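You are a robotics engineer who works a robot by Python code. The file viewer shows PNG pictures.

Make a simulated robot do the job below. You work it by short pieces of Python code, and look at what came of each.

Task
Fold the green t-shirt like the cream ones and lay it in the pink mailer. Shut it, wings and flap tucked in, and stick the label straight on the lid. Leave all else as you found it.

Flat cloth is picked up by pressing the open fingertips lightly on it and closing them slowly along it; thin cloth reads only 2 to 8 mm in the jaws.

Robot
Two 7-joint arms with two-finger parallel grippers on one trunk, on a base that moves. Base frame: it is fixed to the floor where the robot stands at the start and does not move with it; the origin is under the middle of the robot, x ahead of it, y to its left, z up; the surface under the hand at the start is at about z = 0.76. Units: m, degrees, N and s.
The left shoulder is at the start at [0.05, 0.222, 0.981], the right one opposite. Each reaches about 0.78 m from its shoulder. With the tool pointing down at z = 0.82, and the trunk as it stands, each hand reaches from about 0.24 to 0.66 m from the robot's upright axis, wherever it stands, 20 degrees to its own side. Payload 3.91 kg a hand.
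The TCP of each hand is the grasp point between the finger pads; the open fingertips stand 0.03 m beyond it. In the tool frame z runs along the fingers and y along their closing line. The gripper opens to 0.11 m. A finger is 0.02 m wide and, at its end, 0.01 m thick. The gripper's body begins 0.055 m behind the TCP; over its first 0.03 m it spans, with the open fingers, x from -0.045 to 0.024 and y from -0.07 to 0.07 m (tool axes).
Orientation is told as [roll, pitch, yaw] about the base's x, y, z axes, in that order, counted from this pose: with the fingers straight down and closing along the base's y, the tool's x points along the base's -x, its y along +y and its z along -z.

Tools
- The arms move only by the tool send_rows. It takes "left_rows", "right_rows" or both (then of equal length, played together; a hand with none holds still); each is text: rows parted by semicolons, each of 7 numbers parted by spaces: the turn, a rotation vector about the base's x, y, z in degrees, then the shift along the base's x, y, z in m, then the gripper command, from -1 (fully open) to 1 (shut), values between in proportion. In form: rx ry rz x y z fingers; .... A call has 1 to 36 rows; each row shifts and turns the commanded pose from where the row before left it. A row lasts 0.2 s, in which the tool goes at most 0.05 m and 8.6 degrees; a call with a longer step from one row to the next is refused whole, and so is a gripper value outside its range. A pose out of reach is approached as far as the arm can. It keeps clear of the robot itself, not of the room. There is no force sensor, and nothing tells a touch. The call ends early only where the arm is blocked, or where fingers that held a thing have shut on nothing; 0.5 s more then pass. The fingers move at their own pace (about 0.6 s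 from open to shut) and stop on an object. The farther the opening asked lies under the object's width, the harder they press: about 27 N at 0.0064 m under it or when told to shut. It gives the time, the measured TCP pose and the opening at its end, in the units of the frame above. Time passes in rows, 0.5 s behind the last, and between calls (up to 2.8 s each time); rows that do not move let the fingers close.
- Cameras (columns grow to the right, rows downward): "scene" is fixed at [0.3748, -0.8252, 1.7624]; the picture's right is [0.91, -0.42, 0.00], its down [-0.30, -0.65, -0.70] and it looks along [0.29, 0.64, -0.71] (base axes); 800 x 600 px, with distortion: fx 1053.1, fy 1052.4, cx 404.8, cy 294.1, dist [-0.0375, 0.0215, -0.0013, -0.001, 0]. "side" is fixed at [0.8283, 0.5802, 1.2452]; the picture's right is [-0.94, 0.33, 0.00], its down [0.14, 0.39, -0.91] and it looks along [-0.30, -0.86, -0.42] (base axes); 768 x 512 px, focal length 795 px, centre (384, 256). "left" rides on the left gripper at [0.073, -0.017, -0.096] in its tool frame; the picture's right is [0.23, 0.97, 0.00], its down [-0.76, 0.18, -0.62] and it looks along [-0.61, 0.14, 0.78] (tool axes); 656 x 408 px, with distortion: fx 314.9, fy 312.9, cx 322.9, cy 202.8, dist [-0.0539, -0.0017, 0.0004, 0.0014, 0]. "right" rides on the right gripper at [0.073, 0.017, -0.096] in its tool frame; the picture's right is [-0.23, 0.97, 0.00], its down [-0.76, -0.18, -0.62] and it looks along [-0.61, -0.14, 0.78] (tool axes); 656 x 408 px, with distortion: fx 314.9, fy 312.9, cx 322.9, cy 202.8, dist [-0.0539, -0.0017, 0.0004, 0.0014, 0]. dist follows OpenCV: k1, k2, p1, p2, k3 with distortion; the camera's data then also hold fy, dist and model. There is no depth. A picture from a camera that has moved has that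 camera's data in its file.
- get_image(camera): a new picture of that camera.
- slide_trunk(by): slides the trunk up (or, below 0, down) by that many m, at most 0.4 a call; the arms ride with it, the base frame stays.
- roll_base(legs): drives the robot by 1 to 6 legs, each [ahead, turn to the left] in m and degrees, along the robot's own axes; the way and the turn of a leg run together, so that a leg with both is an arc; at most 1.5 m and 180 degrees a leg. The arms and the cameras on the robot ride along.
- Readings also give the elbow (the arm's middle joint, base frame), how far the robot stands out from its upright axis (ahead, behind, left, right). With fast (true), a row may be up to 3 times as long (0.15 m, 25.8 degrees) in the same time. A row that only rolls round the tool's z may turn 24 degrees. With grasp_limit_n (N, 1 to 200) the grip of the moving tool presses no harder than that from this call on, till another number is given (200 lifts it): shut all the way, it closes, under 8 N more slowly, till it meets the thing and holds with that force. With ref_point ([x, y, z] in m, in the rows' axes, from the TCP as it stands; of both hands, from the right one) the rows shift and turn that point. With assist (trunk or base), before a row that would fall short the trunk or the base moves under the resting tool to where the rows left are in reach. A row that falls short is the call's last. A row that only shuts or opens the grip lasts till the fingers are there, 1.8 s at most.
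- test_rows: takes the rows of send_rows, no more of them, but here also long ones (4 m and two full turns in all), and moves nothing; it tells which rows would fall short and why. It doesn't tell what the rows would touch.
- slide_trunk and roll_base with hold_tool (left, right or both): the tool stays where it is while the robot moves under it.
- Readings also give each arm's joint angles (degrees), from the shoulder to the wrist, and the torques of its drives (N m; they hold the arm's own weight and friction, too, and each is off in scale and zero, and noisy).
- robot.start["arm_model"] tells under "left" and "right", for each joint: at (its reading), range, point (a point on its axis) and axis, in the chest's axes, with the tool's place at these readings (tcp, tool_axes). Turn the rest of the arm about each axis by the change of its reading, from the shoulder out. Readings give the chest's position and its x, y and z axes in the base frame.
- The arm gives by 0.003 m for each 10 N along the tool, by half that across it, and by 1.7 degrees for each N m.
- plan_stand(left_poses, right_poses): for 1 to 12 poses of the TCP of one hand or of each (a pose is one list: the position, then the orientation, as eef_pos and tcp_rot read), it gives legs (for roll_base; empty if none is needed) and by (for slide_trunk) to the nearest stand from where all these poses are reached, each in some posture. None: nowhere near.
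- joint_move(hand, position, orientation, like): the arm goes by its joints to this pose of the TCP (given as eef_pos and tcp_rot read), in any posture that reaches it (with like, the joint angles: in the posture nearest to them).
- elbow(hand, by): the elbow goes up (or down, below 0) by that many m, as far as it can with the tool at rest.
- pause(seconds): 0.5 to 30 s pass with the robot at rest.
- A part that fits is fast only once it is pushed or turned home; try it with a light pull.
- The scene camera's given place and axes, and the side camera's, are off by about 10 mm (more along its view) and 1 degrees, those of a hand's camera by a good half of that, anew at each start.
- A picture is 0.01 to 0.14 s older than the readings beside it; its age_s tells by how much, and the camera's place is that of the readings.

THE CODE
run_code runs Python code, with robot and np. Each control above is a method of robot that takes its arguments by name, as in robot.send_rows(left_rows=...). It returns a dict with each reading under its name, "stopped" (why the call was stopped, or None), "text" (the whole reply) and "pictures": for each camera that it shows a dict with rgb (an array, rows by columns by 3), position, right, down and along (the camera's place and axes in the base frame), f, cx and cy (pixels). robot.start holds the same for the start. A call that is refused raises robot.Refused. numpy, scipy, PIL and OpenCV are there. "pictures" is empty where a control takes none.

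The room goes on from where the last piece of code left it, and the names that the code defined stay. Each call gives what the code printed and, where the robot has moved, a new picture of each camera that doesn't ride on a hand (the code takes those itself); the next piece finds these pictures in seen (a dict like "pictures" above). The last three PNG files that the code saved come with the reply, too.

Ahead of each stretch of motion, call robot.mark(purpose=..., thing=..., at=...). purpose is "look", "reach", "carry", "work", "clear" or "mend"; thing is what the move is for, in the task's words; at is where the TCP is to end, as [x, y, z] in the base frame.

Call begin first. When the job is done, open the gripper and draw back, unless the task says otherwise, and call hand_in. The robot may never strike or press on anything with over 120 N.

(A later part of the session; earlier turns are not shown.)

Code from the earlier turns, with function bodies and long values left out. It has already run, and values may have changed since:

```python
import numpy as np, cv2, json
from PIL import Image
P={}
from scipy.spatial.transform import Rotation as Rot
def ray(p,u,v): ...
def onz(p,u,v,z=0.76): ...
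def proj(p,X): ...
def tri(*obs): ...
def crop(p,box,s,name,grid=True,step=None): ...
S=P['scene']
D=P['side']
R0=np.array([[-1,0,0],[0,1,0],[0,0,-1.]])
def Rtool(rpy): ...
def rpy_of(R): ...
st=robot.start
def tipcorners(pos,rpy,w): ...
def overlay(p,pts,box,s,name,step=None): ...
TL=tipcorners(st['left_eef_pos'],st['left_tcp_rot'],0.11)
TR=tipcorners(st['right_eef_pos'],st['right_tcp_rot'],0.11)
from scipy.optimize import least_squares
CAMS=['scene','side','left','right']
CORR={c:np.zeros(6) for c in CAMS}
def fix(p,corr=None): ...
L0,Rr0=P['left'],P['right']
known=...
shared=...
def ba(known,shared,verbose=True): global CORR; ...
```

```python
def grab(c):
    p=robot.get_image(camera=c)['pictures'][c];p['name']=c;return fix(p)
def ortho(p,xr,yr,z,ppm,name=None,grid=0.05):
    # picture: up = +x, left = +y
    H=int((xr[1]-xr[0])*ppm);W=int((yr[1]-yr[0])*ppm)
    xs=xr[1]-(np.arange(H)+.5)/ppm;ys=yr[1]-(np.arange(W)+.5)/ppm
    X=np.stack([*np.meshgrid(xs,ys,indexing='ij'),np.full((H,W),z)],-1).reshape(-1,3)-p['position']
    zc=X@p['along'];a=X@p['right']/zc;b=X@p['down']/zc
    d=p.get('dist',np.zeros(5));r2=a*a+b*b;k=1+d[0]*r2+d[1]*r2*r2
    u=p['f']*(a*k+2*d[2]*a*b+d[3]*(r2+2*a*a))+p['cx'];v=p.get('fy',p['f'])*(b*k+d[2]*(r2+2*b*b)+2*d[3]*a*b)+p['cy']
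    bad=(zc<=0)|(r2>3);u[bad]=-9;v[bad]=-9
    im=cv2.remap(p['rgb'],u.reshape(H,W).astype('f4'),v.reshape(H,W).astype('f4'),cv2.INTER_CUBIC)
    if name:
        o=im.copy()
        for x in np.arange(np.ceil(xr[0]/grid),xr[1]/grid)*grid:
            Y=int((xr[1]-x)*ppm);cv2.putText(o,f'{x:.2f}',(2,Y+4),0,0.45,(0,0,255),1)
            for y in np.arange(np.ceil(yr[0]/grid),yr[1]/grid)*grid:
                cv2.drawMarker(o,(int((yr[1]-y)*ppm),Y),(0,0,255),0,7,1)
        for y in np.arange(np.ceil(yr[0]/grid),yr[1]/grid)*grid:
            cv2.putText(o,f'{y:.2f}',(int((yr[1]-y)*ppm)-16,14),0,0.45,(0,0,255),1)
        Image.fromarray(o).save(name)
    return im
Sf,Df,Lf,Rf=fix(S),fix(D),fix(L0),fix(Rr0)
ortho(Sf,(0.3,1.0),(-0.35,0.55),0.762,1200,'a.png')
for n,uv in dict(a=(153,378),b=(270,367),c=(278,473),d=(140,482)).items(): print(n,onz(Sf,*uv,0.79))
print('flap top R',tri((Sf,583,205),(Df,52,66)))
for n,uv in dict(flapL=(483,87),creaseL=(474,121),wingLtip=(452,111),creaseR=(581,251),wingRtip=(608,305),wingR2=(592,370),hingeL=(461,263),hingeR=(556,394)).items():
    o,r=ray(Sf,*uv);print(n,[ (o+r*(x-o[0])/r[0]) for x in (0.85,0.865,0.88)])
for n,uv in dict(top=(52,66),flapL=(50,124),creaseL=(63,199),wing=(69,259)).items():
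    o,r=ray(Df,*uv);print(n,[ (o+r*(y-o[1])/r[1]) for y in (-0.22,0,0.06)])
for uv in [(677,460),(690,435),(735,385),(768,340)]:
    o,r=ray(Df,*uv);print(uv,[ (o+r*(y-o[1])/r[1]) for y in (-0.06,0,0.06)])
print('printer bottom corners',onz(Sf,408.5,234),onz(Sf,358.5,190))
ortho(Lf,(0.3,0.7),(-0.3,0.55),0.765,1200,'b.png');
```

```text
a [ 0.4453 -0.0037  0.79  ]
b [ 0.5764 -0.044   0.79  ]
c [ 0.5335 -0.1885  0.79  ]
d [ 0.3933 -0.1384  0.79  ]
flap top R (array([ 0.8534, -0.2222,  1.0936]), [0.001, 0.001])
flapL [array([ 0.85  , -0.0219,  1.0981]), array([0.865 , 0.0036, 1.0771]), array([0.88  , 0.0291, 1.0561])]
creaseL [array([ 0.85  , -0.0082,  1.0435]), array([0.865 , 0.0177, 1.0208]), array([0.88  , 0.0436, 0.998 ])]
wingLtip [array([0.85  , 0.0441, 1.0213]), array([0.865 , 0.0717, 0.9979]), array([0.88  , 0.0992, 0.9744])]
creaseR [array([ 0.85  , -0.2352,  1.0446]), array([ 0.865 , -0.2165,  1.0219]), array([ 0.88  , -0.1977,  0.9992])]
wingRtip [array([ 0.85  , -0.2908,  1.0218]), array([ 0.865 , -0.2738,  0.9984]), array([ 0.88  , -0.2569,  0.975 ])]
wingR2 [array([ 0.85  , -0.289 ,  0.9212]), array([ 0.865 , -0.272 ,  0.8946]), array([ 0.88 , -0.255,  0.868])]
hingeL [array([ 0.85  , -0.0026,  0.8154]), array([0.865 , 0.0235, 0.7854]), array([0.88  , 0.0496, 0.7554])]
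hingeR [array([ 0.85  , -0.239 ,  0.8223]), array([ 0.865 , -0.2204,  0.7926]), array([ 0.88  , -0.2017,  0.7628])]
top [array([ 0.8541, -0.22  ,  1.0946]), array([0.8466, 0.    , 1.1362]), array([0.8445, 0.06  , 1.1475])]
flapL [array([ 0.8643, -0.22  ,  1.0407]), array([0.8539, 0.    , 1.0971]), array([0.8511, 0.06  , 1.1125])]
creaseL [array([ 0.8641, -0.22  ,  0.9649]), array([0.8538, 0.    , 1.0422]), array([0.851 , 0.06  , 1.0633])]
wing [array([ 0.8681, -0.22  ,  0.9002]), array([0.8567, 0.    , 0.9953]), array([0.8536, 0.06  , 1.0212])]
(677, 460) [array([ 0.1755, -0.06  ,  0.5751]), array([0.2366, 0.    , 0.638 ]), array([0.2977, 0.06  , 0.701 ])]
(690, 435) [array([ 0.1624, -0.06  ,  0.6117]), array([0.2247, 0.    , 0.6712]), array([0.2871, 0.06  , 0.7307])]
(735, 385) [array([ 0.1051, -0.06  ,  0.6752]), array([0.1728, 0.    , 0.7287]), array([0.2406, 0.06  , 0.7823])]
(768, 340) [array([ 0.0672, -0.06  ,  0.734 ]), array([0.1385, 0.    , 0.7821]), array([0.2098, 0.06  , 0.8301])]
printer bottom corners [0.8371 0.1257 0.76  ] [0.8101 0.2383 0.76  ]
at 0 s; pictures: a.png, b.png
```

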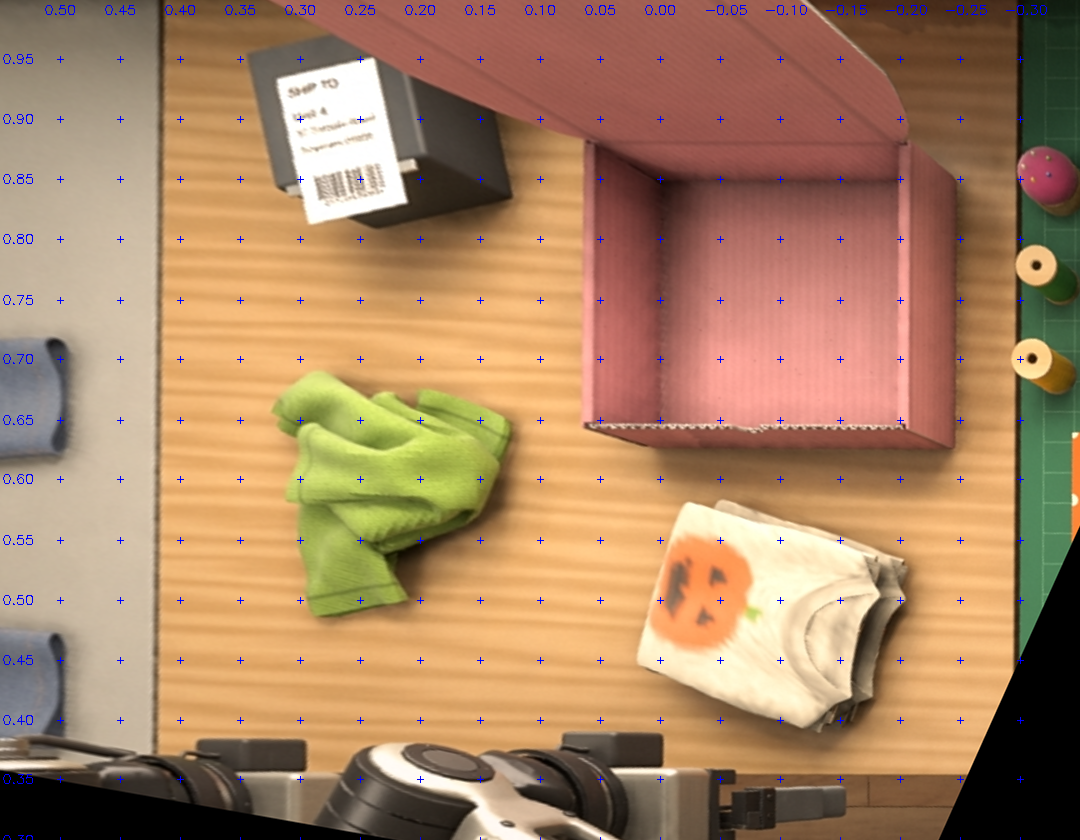

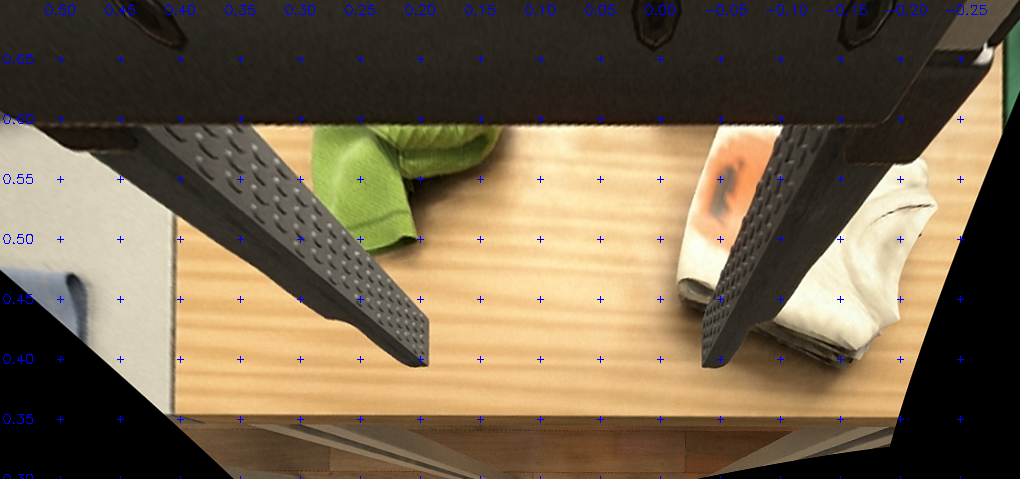

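```python
def avg(c,n=6):
    ps=[grab(c) for _ in range(n)]
    q=dict(ps[0]);q['rgb']=np.mean([p['rgb'].astype(float) for p in ps],0).round().astype('u1');return q
La=avg('left');Sa=avg('scene')
crop(La,(15,80,240,240),6,'a.png',grid=False)
ortho(Sa,(0.46,0.72),(0.09,0.36),0.775,4000,'b.png')
crop(Sa,(130,440,295,525),8,'c.png',grid=False)
print(robot.get_image(camera='side')['text'])
```

```text
taken
at 0 s; pictures: a.png, b.png, c.png
```

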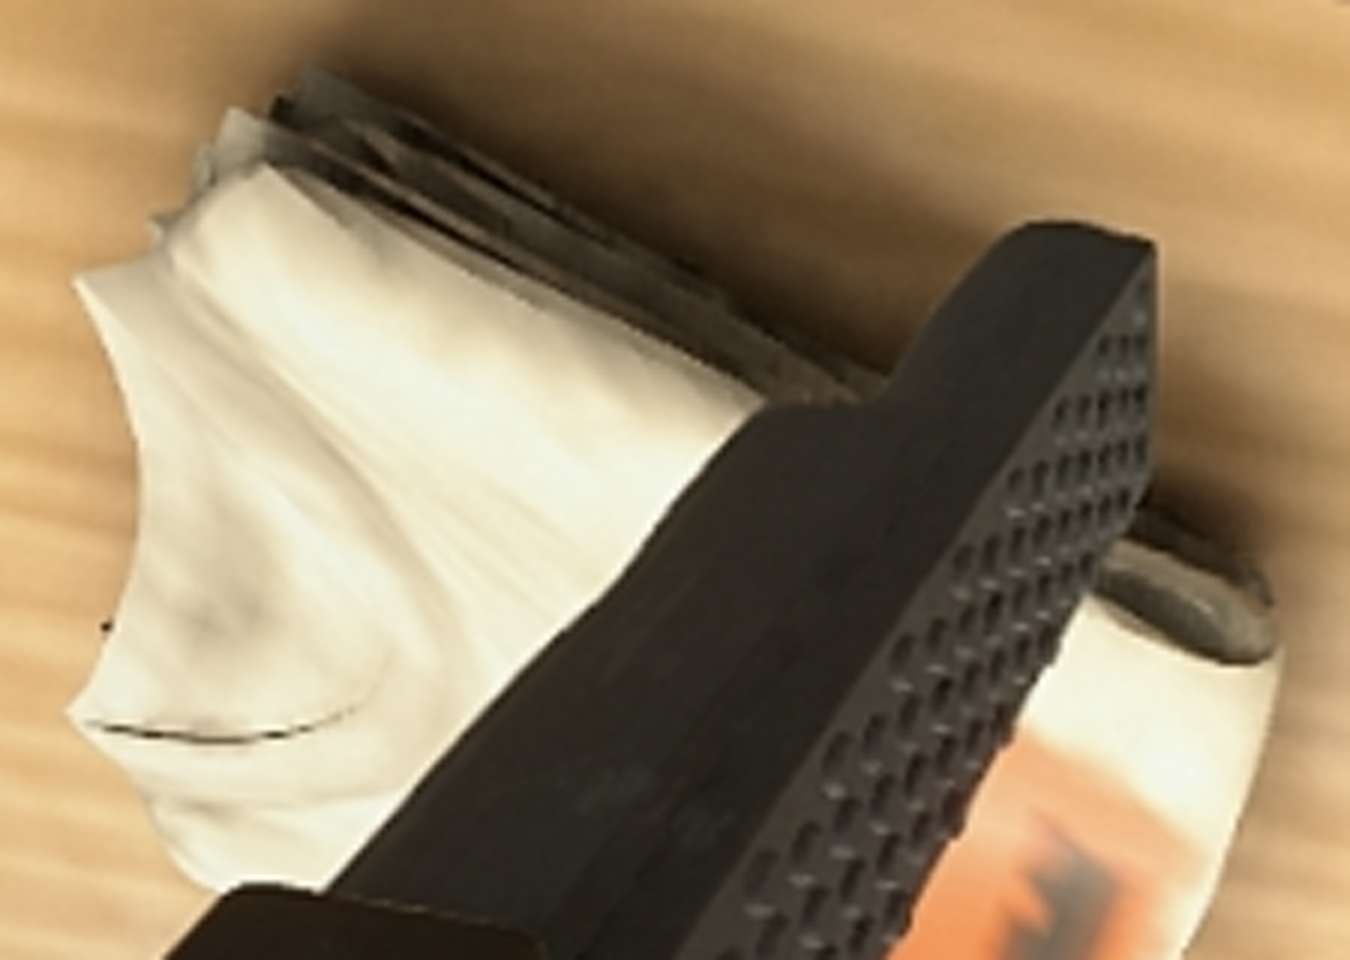

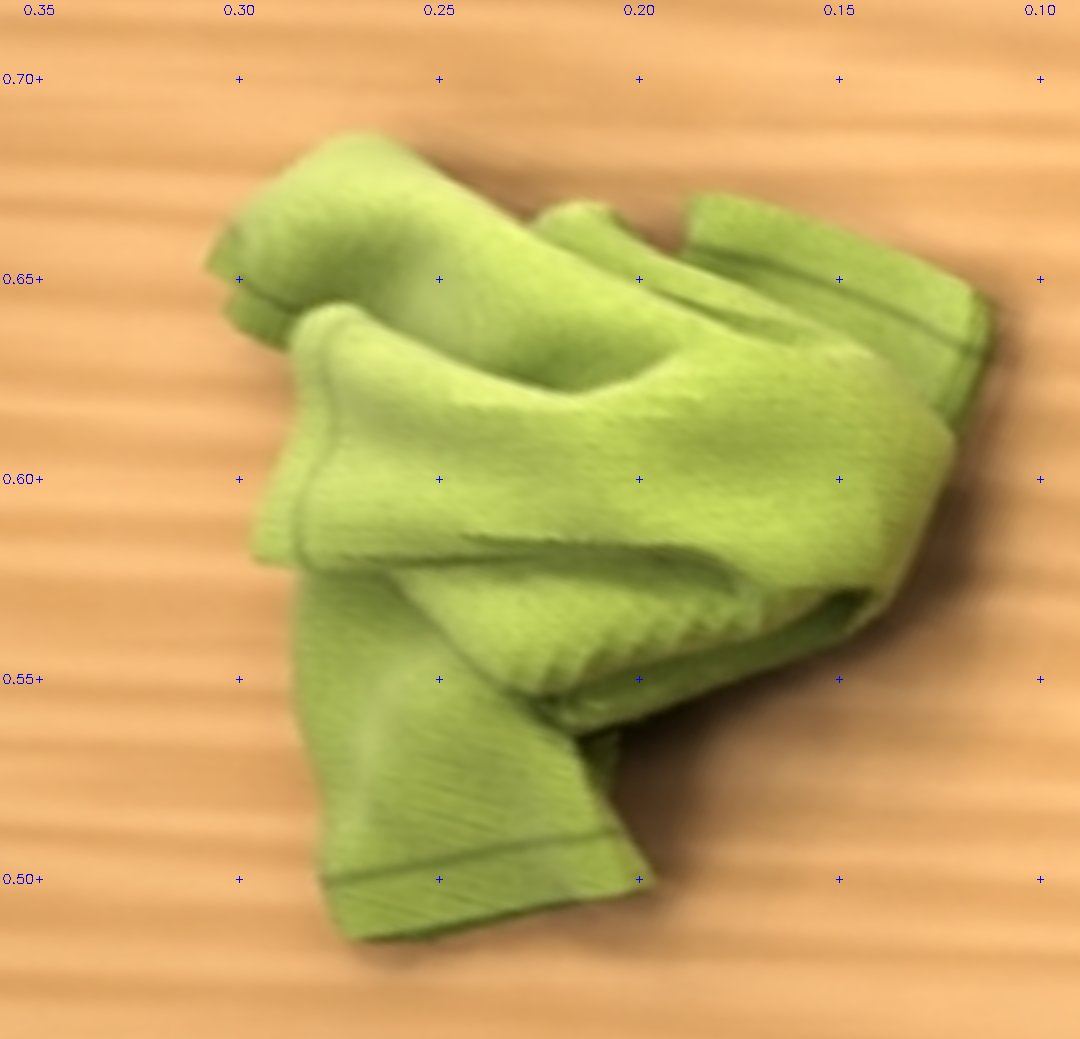

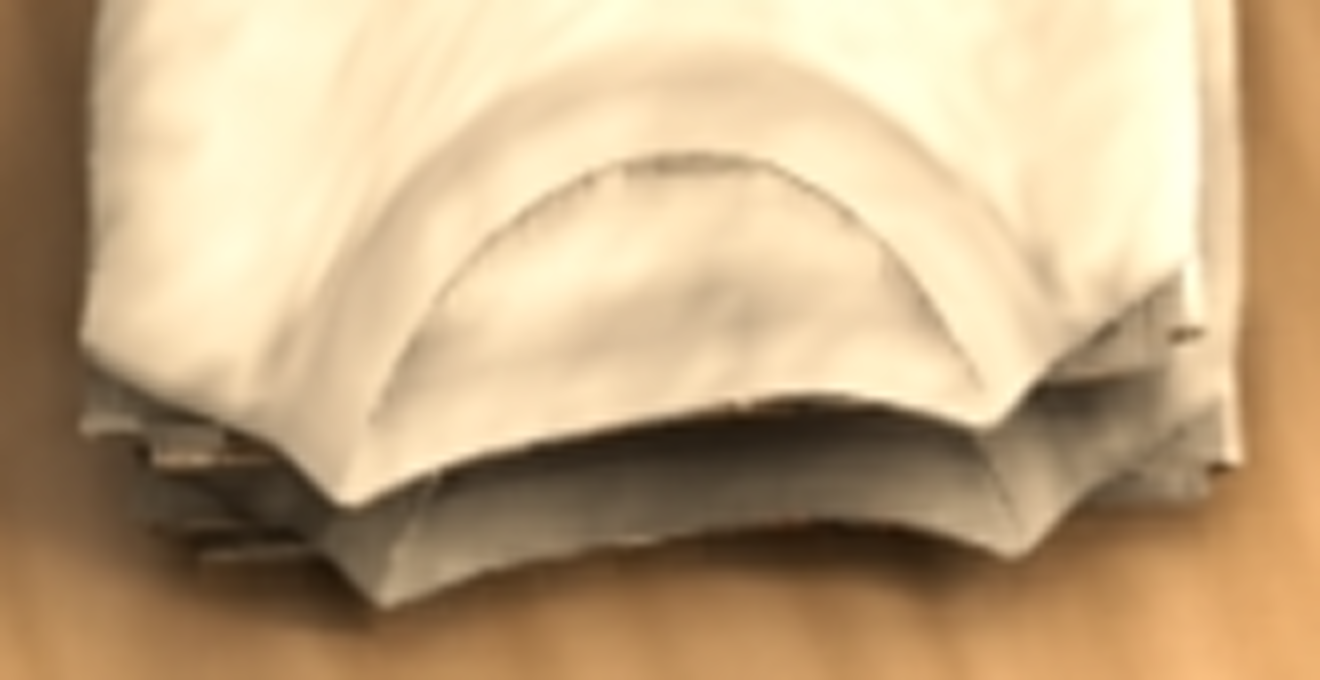

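```python
def ps(l=None,r=None):
    kw={}
    if l: kw['left_poses']=l
    if r: kw['right_poses']=r
    try:
        o=robot.plan_stand(**kw);print(o['text'] if isinstance(o,dict) and 'text' in o else o)
    except Exception as e: print('ERR',e)
for x in (0.68,0.75,0.8,0.85,0.9,0.95):
    print('--',x);ps([[x,0.1,0.8,0,0,0]],[[x,-0.2,0.8,0,0,0]])
print('shirt')
ps([[0.75,0.36,0.79,0,0,0],[0.42,0.36,0.79,0,0,0]],[[0.75,0.1,0.79,0,0,0],[0.42,0.1,0.79,0,0,0]])
ps([[0.49,0.26,0.79,0,0,0]],[[0.66,0.16,0.79,0,0,0]])
```

```text
-- 0.68
legs: [[0.0, 18.4], [0.2372, 0.0], [0.0, -18.4]]
by: 0.0
-- 0.75
legs: [[0.0, 18.4], [0.2372, 0.0], [0.0, -18.4]]
by: 0.0
-- 0.8
legs: None
by: None
-- 0.85
legs: None
by: None
-- 0.9
legs: None
by: None
-- 0.95
legs: None
by: None
shirt
legs: None
by: None
legs: [[0.0, 45.0], [0.2121, 0.0], [0.0, -30.0]]
by: 0.0
at 0 s; pictures: scene, side
```

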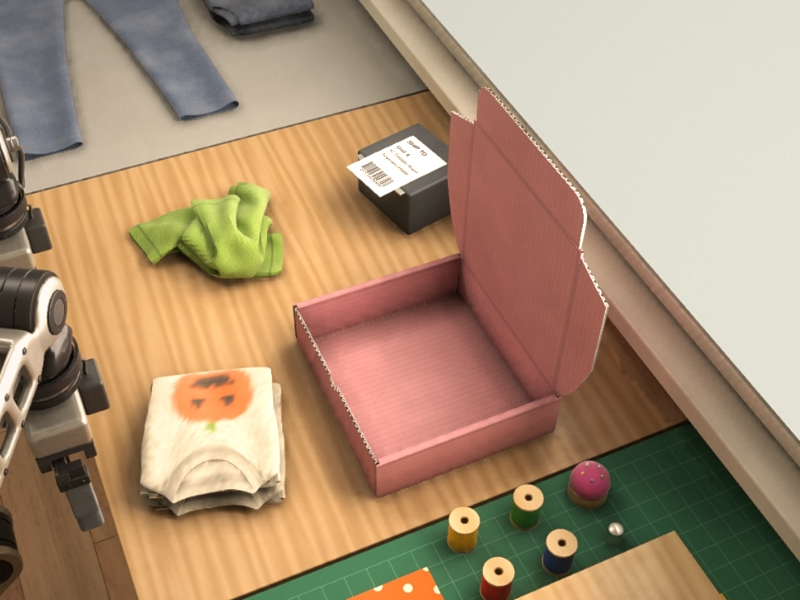

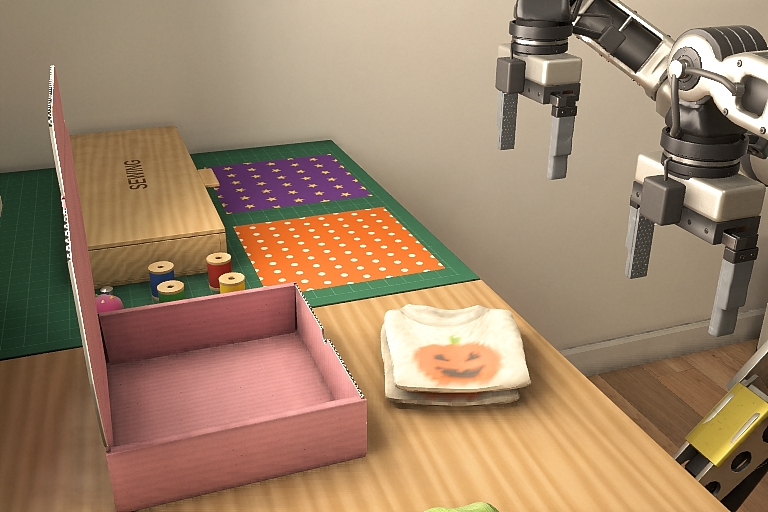

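```python
from scipy.interpolate import PchipInterpolator
ST=dict(robot.start)
def upd(o):
    for k,v in o.items():
        if k not in('pictures','text'): ST[k]=v
    return o
def cur(h): return np.array(ST[h+'_eef_pos'],float),Rtool(ST[h+'_tcp_rot'])
def gcmd(w): return float(np.clip(1-2*w/0.11,-1,1))
GW={'left':0.11,'right':0.11}
def Rz(a): return Rot.from_euler('z',a,degrees=True).as_matrix()
def Rax(ax,a): ax=np.array(ax,float);return Rot.from_rotvec(ax/np.linalg.norm(ax)*np.radians(a)).as_matrix()
def ori(yaw,lean=0,leandir=None):
    # fingers down, hand's front toward yaw; fingertips then swung by lean toward leandir
    R=Rz(yaw)@R0
    if lean:
        d=np.radians(yaw if leandir is None else leandir)
        R=Rax([np.sin(d),-np.cos(d),0],lean)@R
    return R
def tcp(tip,R): return np.array(tip,float)-0.03*R[:,2]
def tip_of(h):
    p,R=cur(h);return p+0.03*R[:,2]
def rows_from(seq,p0,R0_):
    out=[];p=np.array(p0,float);R=R0_
    for q,Q,w in seq:
        rv=np.degrees(Rot.from_matrix(Q@R.T).as_rotvec());d=q-p
        out.append([*rv,*d,gcmd(w)]);p=q;R=Q
    return np.array(out)
def txt(r): return ';'.join(' '.join(f'{v:.5f}' for v in x) for x in r)
def dry(L=None,R=None,base=None,full=False):
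    # L,R: lists of (tcp,R,w) in the world; base: supposed (x,y,heading)
    b0=ST['robot x, y, heading'];kw={}
    for h,seq in(('left',L),('right',R)):
        if seq is None: continue
        if base is not None:
            M=Rz(b0[2]-base[2]);seq=[(M@(np.array(q)-[base[0],base[1],0])+[b0[0],b0[1],0],M@Q,w) for q,Q,w in seq]
        kw[h+'_rows']=txt(rows_from(seq,*cur(h)))
    try:
        o=robot.test_rows(**kw);print(o['text']);return o
    except robot.Refused as e: print('REFUSED',e)
def T(tip,R,w=0.04): return (tcp(tip,R),R,w)
base=(0.18,0.08,24)
Lg=[T((0.51,0.25,0.83),ori(10,10)),T((0.51,0.25,0.762),ori(10,10)),T((0.48,0.28,0.95),ori(-15)),T((0.42,0.26,1.13),ori(-20))]
Rg=[T((0.652,0.163,0.85),ori(-20)),T((0.652,0.163,0.762),ori(-20)),T((0.69,0.16,0.95),ori(-20)),T((0.74,0.14,1.13),ori(-20))]
o=dry(Lg,Rg,base);print(o.keys())
print('collar left')
dry(Lg+[T((0.36,0.14,1.08),ori(-15)),T((0.37,0.26,0.92),ori(-15)),T((0.39,0.39,0.77),ori(-15))],Rg+[T((0.70,0.05,1.08),ori(-15)),T((0.72,0.17,0.92),ori(-15)),T((0.74,0.30,0.77),ori(-15,15,30))],base)
print('collar right')
dry(Lg+[T((0.45,0.45,1.08),ori(-15)),T((0.42,0.32,0.92),ori(-15)),T((0.39,0.19,0.77),ori(-15))],Rg+[T((0.78,0.36,1.08),ori(-15,30,30)),T((0.76,0.22,0.92),ori(-15,15,30)),T((0.74,0.10,0.77),ori(-15))],base)
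```

```text
right hand would fall short: row 4 (row 4: joint 3, 6 at its end (1 is at the shoulder); short by 0.043 m and 0.0 degrees; the last pose is in reach with the trunk moved by 0.15 m; with assist the robot looks for a place from which the rows are in reach)
dict_keys(['stopped', 'text', 'right hand would fall short', 'pictures'])
collar left
left hand would fall short: row 5, 6, 7 (row 5: the arm would meet the robot's body; short by 0.095 m and 4.0 degrees; another posture of the arm reaches the last pose; with assist the robot looks for a place from which the rows are in reach)
right hand would fall short: row 4, 5 (row 4: joint 3, 6 at its end (1 is at the shoulder); short by 0.043 m and 0.0 degrees; another posture of the arm reaches the last pose; with assist the robot looks for a place from which the rows are in reach)
collar right
right hand would fall short: row 4, 5, 6 (row 4: joint 3, 6 at its end (1 is at the shoulder); short by 0.043 m and 0.0 degrees; another posture of the arm reaches the last pose; with assist the robot looks for a place from which the rows are in reach)
at 0 s; pictures: scene, side
```

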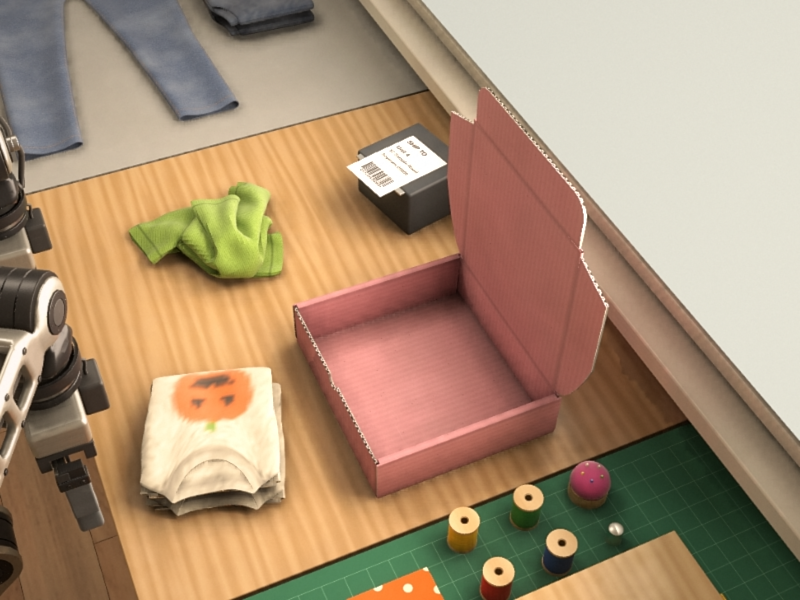

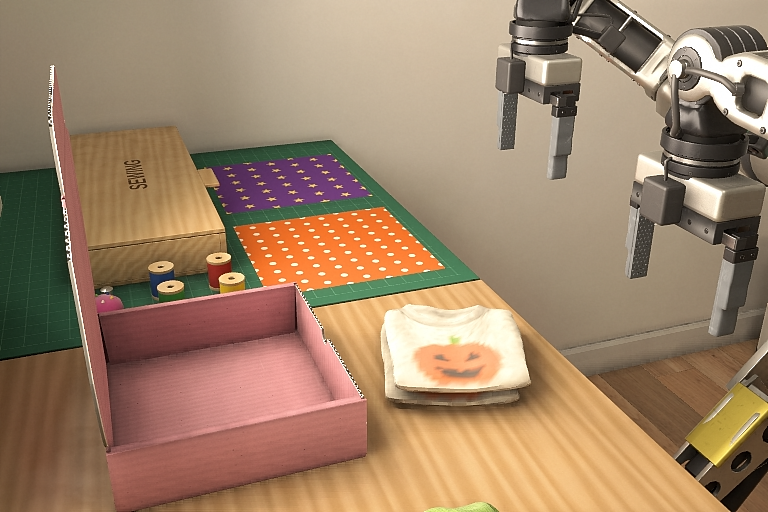

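```python
def dry(L=None,R=None,base=None,dz=0):
    b0=ST['robot x, y, heading'];kw={}
    for h,seq in(('left',L),('right',R)):
        if seq is None: continue
        if base is not None:
            M=Rz(b0[2]-base[2]);seq=[(M@(np.array(q)-[base[0],base[1],0])+[b0[0],b0[1],0],M@Q,w) for q,Q,w in seq]
        seq=[(np.array(q)-[0,0,dz],Q,w) for q,Q,w in seq]
        kw[h+'_rows']=txt(rows_from(seq,*cur(h)))
    try:
        o=robot.test_rows(**kw);print(o['text'][:900]);return o
    except robot.Refused as e: print('REFUSED',e)
base=(0.15,0.13,15)
def W(a,b,z,base=base): return Rz(base[2])@np.array([a,b,z])+[base[0],base[1],0]
H=15
for dz in (0,0.12):
  print('=== dz',dz)
  Lg=[T((0.51,0.25,0.83),ori(10,10)),T((0.51,0.25,0.762),ori(10,10)),T(W(0.42,0.1,0.95),ori(H-50)),T(W(0.45,0.17,1.0+dz),ori(H-90))]
  Rg=[T((0.652,0.163,0.85),ori(-20)),T((0.652,0.163,0.762),ori(-20)),T(W(0.48,-0.13,0.95),ori(H-60)),T(W(0.45,-0.17,1.0+dz),ori(H-90))]
  print('collar near')
  dry(Lg+[T(W(0.56,0.17,1.08),ori(H-90,15,H)),T(W(0.46,0.17,0.92),ori(H-90,15,H)),T(W(0.32,0.17,0.77),ori(H-90,30,H))],Rg+[T(W(0.56,-0.17,1.08),ori(H-90,15,H)),T(W(0.46,-0.17,0.92),ori(H-90,15,H)),T(W(0.32,-0.17,0.77),ori(H-90,30,H))],base,dz)
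  print('collar far')
  dry(Lg+[T(W(0.30,0.17,1.08),ori(H-90)),T(W(0.42,0.17,0.92),ori(H-90)),T(W(0.55,0.17,0.77),ori(H-90,-10,H))],Rg+[T(W(0.30,-0.17,1.08),ori(H-90)),T(W(0.42,-0.17,0.92),ori(H-90)),T(W(0.55,-0.17,0.77),ori(H-90,-10,H))],base,dz)
  print('left fold, collar near')
  dry([T(W(0.33,0.18,0.8),ori(H)),T(W(0.33,0.18,0.76),ori(H)),T(W(0.33,0.07,0.87),ori(H)),T(W(0.33,-0.04,0.775),ori(H,30,H+90))],[T(W(0.5,-0.1,0.9),ori(H)),T(W(0.58,0.11,0.76),ori(H,20,H+45)),T(W(0.58,0.07,0.81),ori(H,20,H+60)),T(W(0.58,0.02,0.775),ori(H,35,H+75))],base,dz)
  print('left fold, collar far')
  dry([T(W(0.5,0.18,0.8),ori(H)),T(W(0.55,0.18,0.76),ori(H)),T(W(0.55,0.07,0.87),ori(H)),T(W(0.55,-0.04,0.775),ori(H,20,H+90))],[T(W(0.3,-0.1,0.9),ori(H)),T(W(0.30,0.11,0.76),ori(H)),T(W(0.30,0.07,0.81),ori(H,20,H+90)),T(W(0.30,0.02,0.775),ori(H,35,H+90))],base,dz)
```

```text
=== dz 0
collar near
left hand would fall short: row 7 (row 7: joint 4 at its end (1 is at the shoulder); short by 0.054 m and 4.0 degrees; the last pose is in reach with the trunk moved by 0.15 m; with assist the robot looks for a place from which the rows are in reach)
right hand would fall short: row 7 (row 7: joint 4 at its end (1 is at the shoulder); short by 0.054 m and 4.0 degrees; the last pose is in reach with the trunk moved by 0.15 m; with assist the robot looks for a place from which the rows are in reach)
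collar far
every row is in reach
left fold, collar near
every row is in reach
left fold, collar far
left hand would fall short: row 4 (row 4: joint 2 at its end (1 is at the shoulder); short by 0.03 m and 4.0 degrees; no clear posture reaches the last pose from here; it does with the base 0.1 m ahead and 0.0 to the left; it does with the tool turned by [0.0, -28.0, -10.0] degrees about the base axes; with assist the robot looks for a place from which the rows are in reach)
=== dz 0.12
collar near
every row is in reach
collar far
every row is in reach
left fold, collar near
every row is in reach
left fold, collar far
left hand would fall short: row 4 (row 4: joint 2 at its end (1 is at the shoulder); short by 0.039 m and 5.0 degrees; no clear posture reaches the last pose from here; it does with the base 0.1 m ahead and 0.0 to the left; it does with the tool turned by [0.0, -28.0, -10.0] degrees about the base axes; with assist the robot looks for a place from which the rows are in reach)
at 0 s; pictures: scene, side
```

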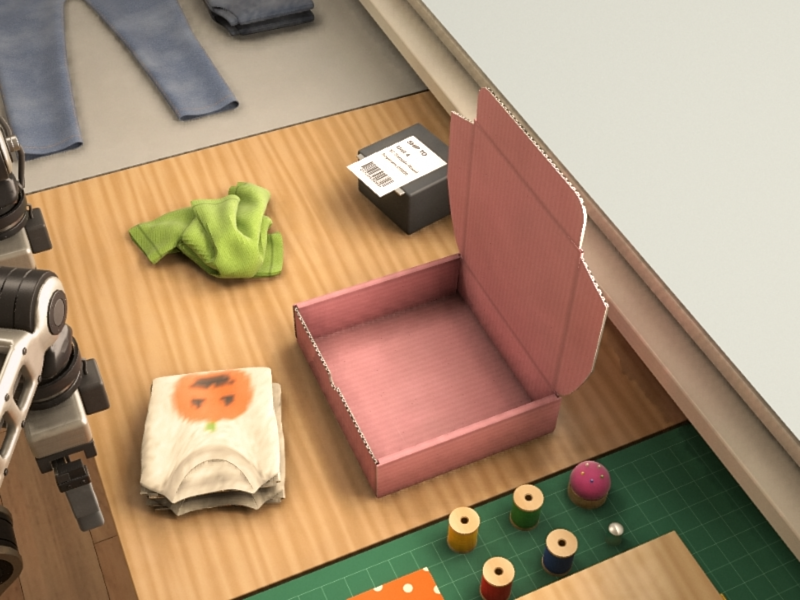

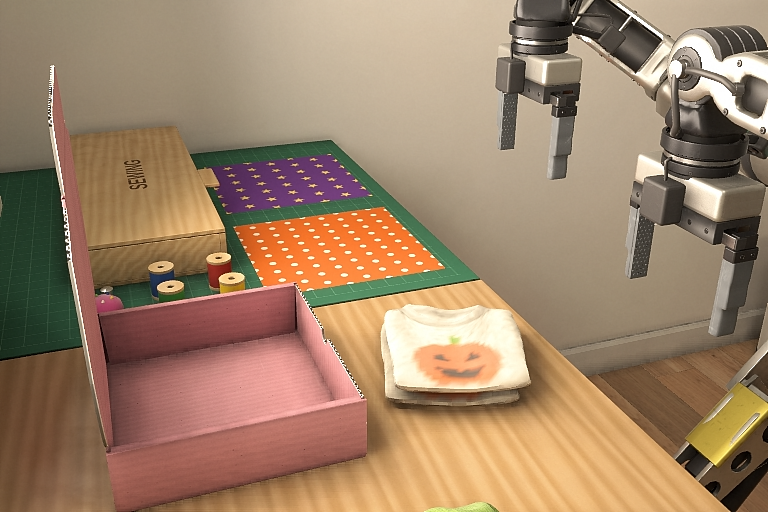

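```python
crop(La,(400,20,656,200),4,'a.png')
print(onz(La,425,45,0),onz(La,432,40,0),onz(La,422,55,0),onz(La,612,103,0))
print(onz(Rf,290,15,0),onz(Rf,312,10,0),onz(Rf,110,72,0))
for l,r in [([[0.49,0.36,0.79,0,0,0]],[[0.70,0.25,0.79,0,0,0]]),([[0.6,0.5,0.79,0,0,0]],[[0.72,0.1,0.79,0,0,0]]),([[0.72,0.3,0.79,0,0,0]],[[0.7,0.1,0.79,0,0,0]])]: ps(l,r)
```

```text
[0.3918 0.379  0.    ] [0.3737 0.3936 0.    ] [0.4207 0.3818 0.    ] [0.3951 1.0882 0.    ]
[ 0.3805 -0.3273  0.    ] [ 0.3823 -0.2597  0.    ] [ 0.3962 -0.967   0.    ]
legs: [[0.0, 45.0], [0.2121, 0.0], [0.0, -15.0]]
by: 0.0
legs: [[0.0, 18.4], [0.2372, 0.0], [0.0, -3.4]]
by: -0.1
legs: [[0.0, 18.4], [0.2372, 0.0], [0.0, -18.4]]
by: 0.0
at 0 s; pictures: scene, side, a.png
```

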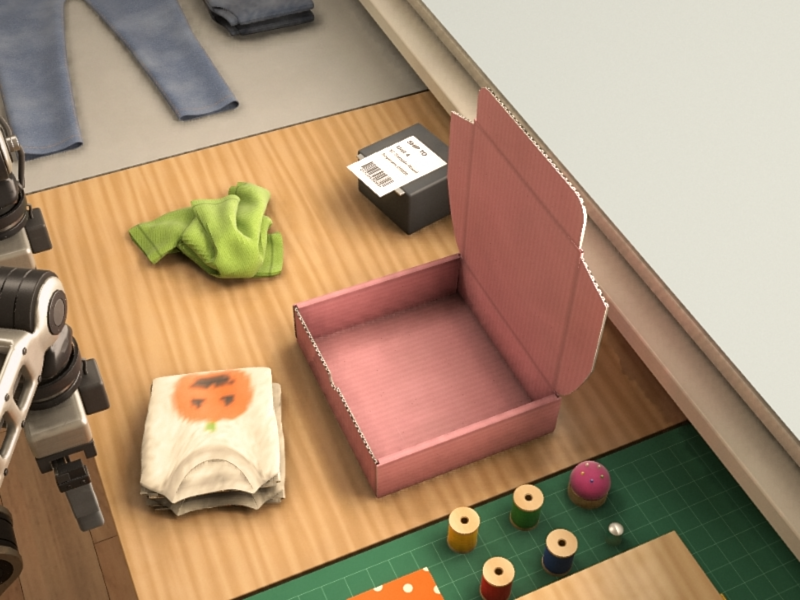

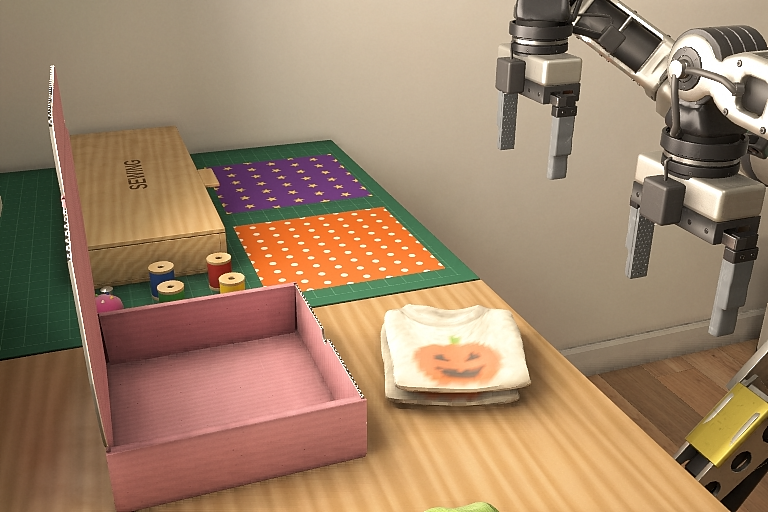

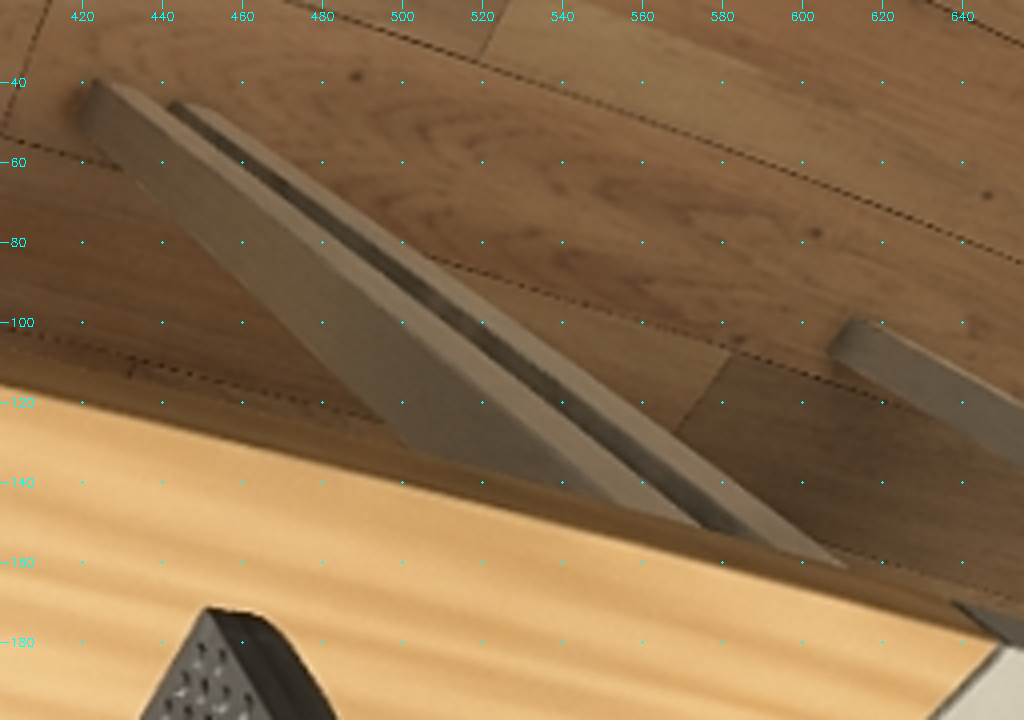

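```python
def show(o,keys=('t','left_eef_pos','left_tcp_rot','left_gripper_width','right_eef_pos','right_tcp_rot','right_gripper_width')):
    print('stopped:',o.get('stopped'),'|',' | '.join(f'{k} {o[k]}' for k in keys if k in o))
    for k in o:
        if k not in ST and k not in('text','pictures') or 'short' in k: print('  ',k,o[k])
robot.mark(purpose='reach',thing='green t-shirt',at=[0.46,0.26,0.93])
o=robot.roll_base(legs=[[0,40.3],[0.193,0],[0,-25.4]]);print(o['text']);upd(o)
La1,Ra1=grab('left'),grab('right')
Image.fromarray(np.vstack([La1['rgb'],Ra1['rgb']])).resize((1312,1632),Image.BICUBIC).save('a.png')
```

```text
t: 4.8
left_eef_pos: [0.4531, 0.2709, 0.9259]
left_tcp_rot: [0.0, 0.0, 15.8]
left_gripper_width: 0.11
left_joint angles: [109.1, 27.3, -83.4, 112.9, 111.7, -97.2, 88.0]
left_joint torques: [10.71, 1.02, 5.9, -1.89, 0.03, 0.16, 0.09]
left_elbow: [0.348, 0.536, 1.073]
right_eef_pos: [0.5313, 0.0085, 0.9794]
right_tcp_rot: [0.0, 0.0, 15.7]
right_gripper_width: 0.11
right_joint angles: [138.6, 54.0, -109.0, 115.5, -56.1, 97.7, -120.9]
right_joint torques: [8.02, -4.38, 4.84, -3.3, 0.0, 0.2, -0.04]
right_elbow: [0.441, -0.261, 1.12]
trunk travel left (down, up): [-0.223, 0.259]
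robot x, y, heading: [0.1447, 0.1235, 15.8]
stands out: [0.39, 0.29, 0.4, 0.52]
chest position: [0.1446, 0.1243, 0.9813]
chest axes: [[0.9624, 0.2718, 0.0], [-0.2718, 0.9624, -0.0001], [0.0, 0.0001, 1.0]]
at 5 s; pictures: scene, side, a.png
```

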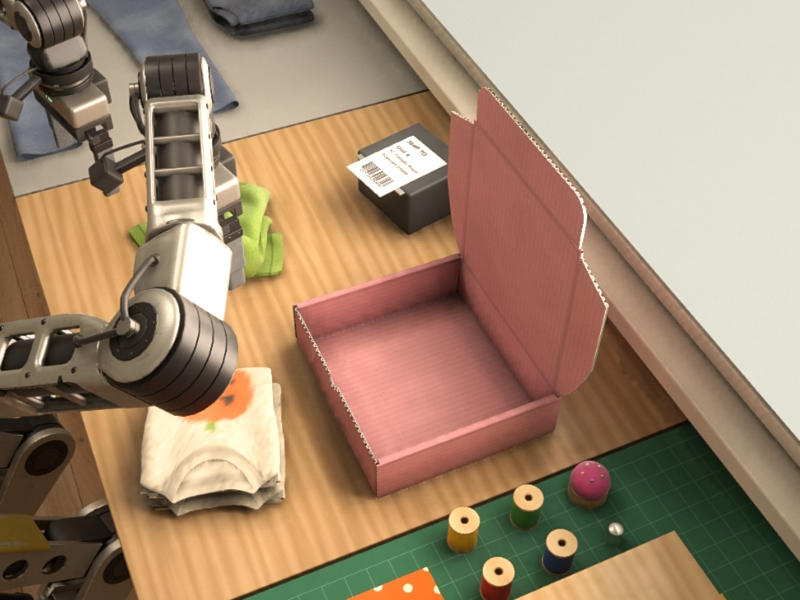

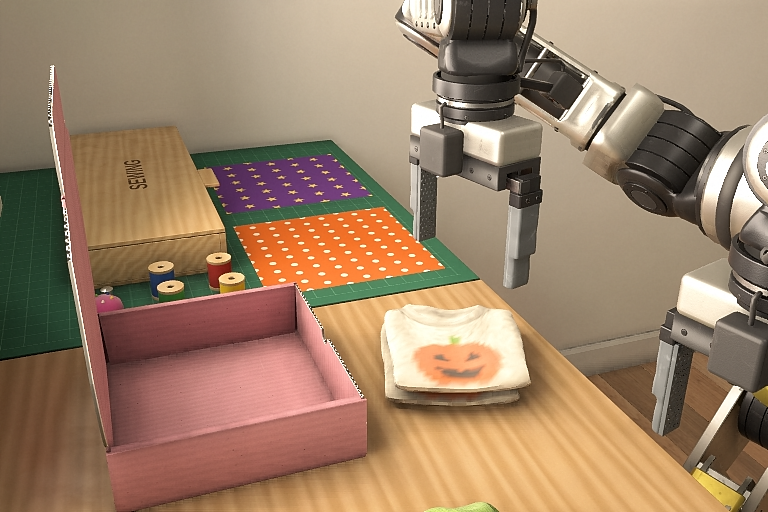

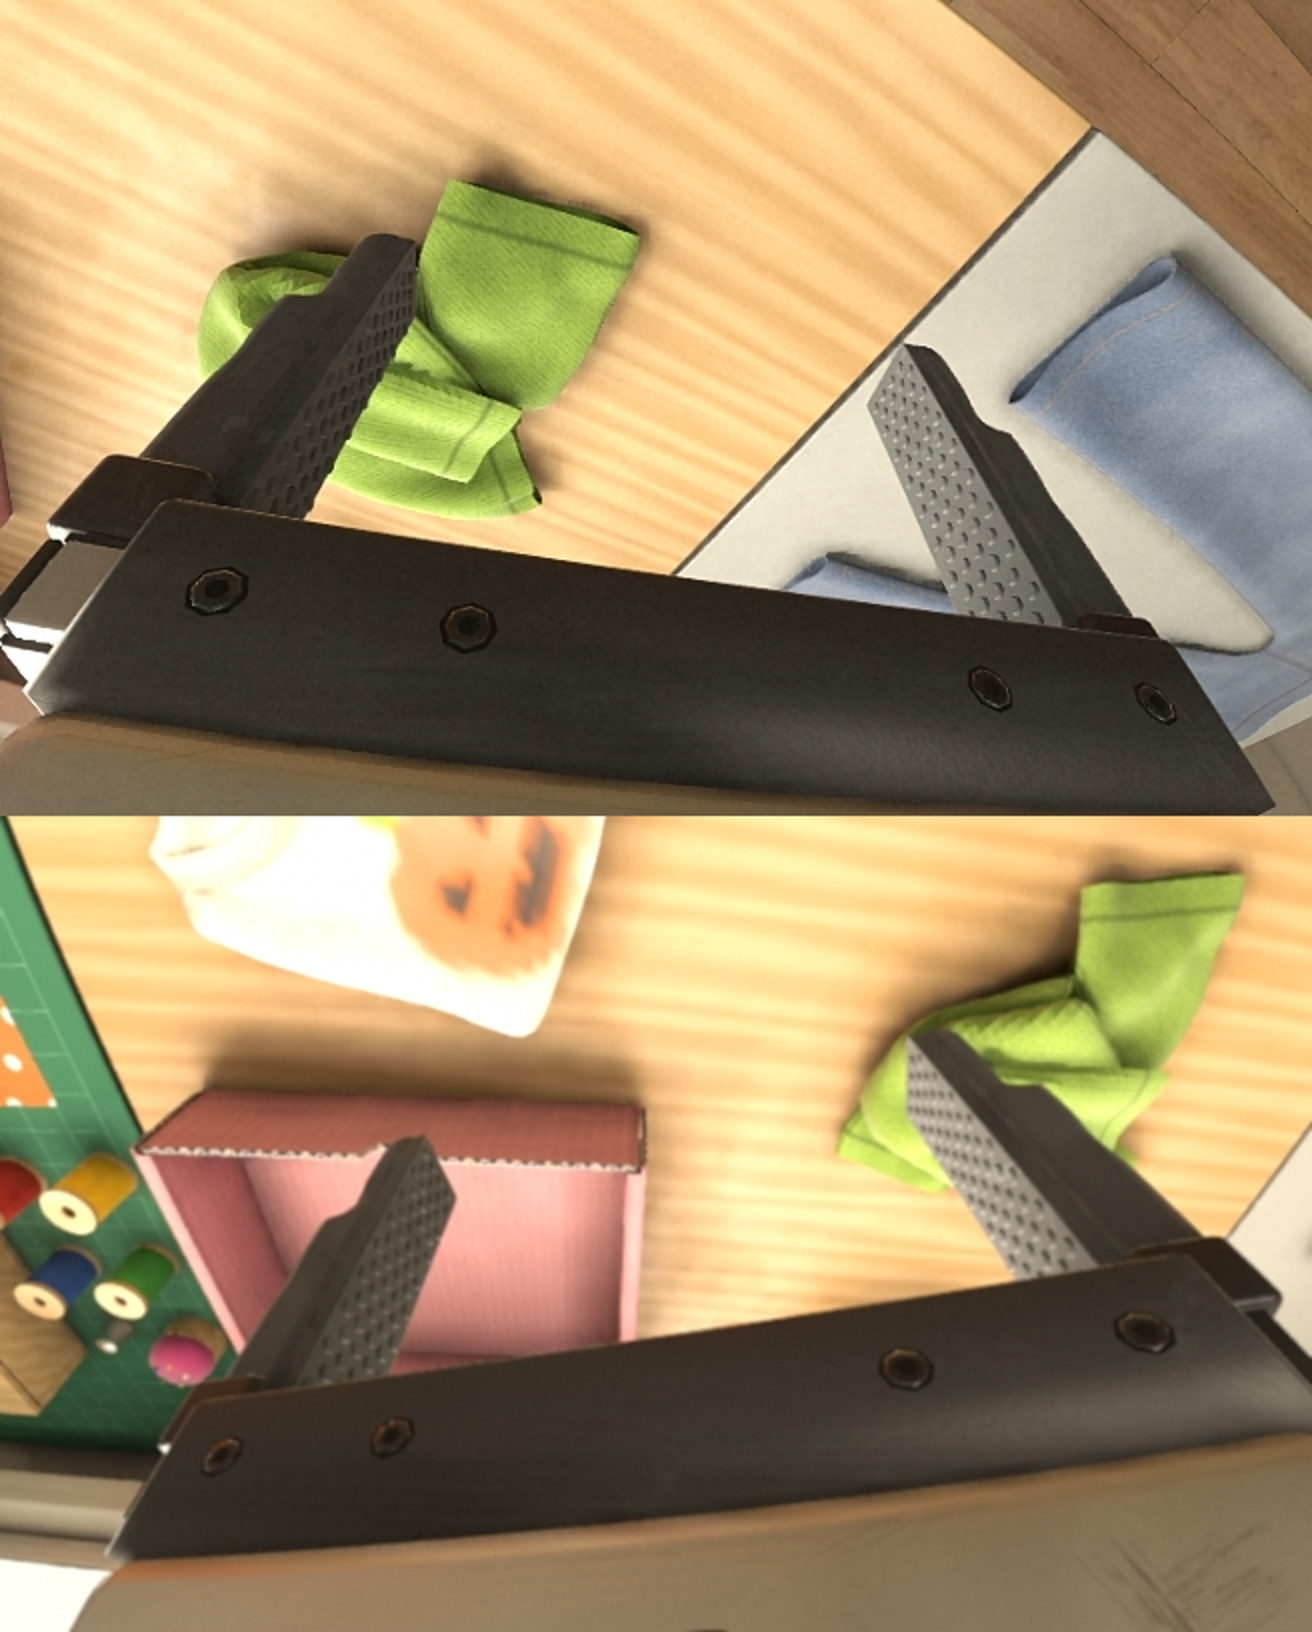

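```python
crop(La1,(90,70,340,270),5,'a.png')
crop(Ra1,(400,15,640,215),5,'b.png')
crop(Ra1,(0,120,340,300),4,'c.png')
```

```text
at 5 s; pictures: a.png, b.png, c.png
```

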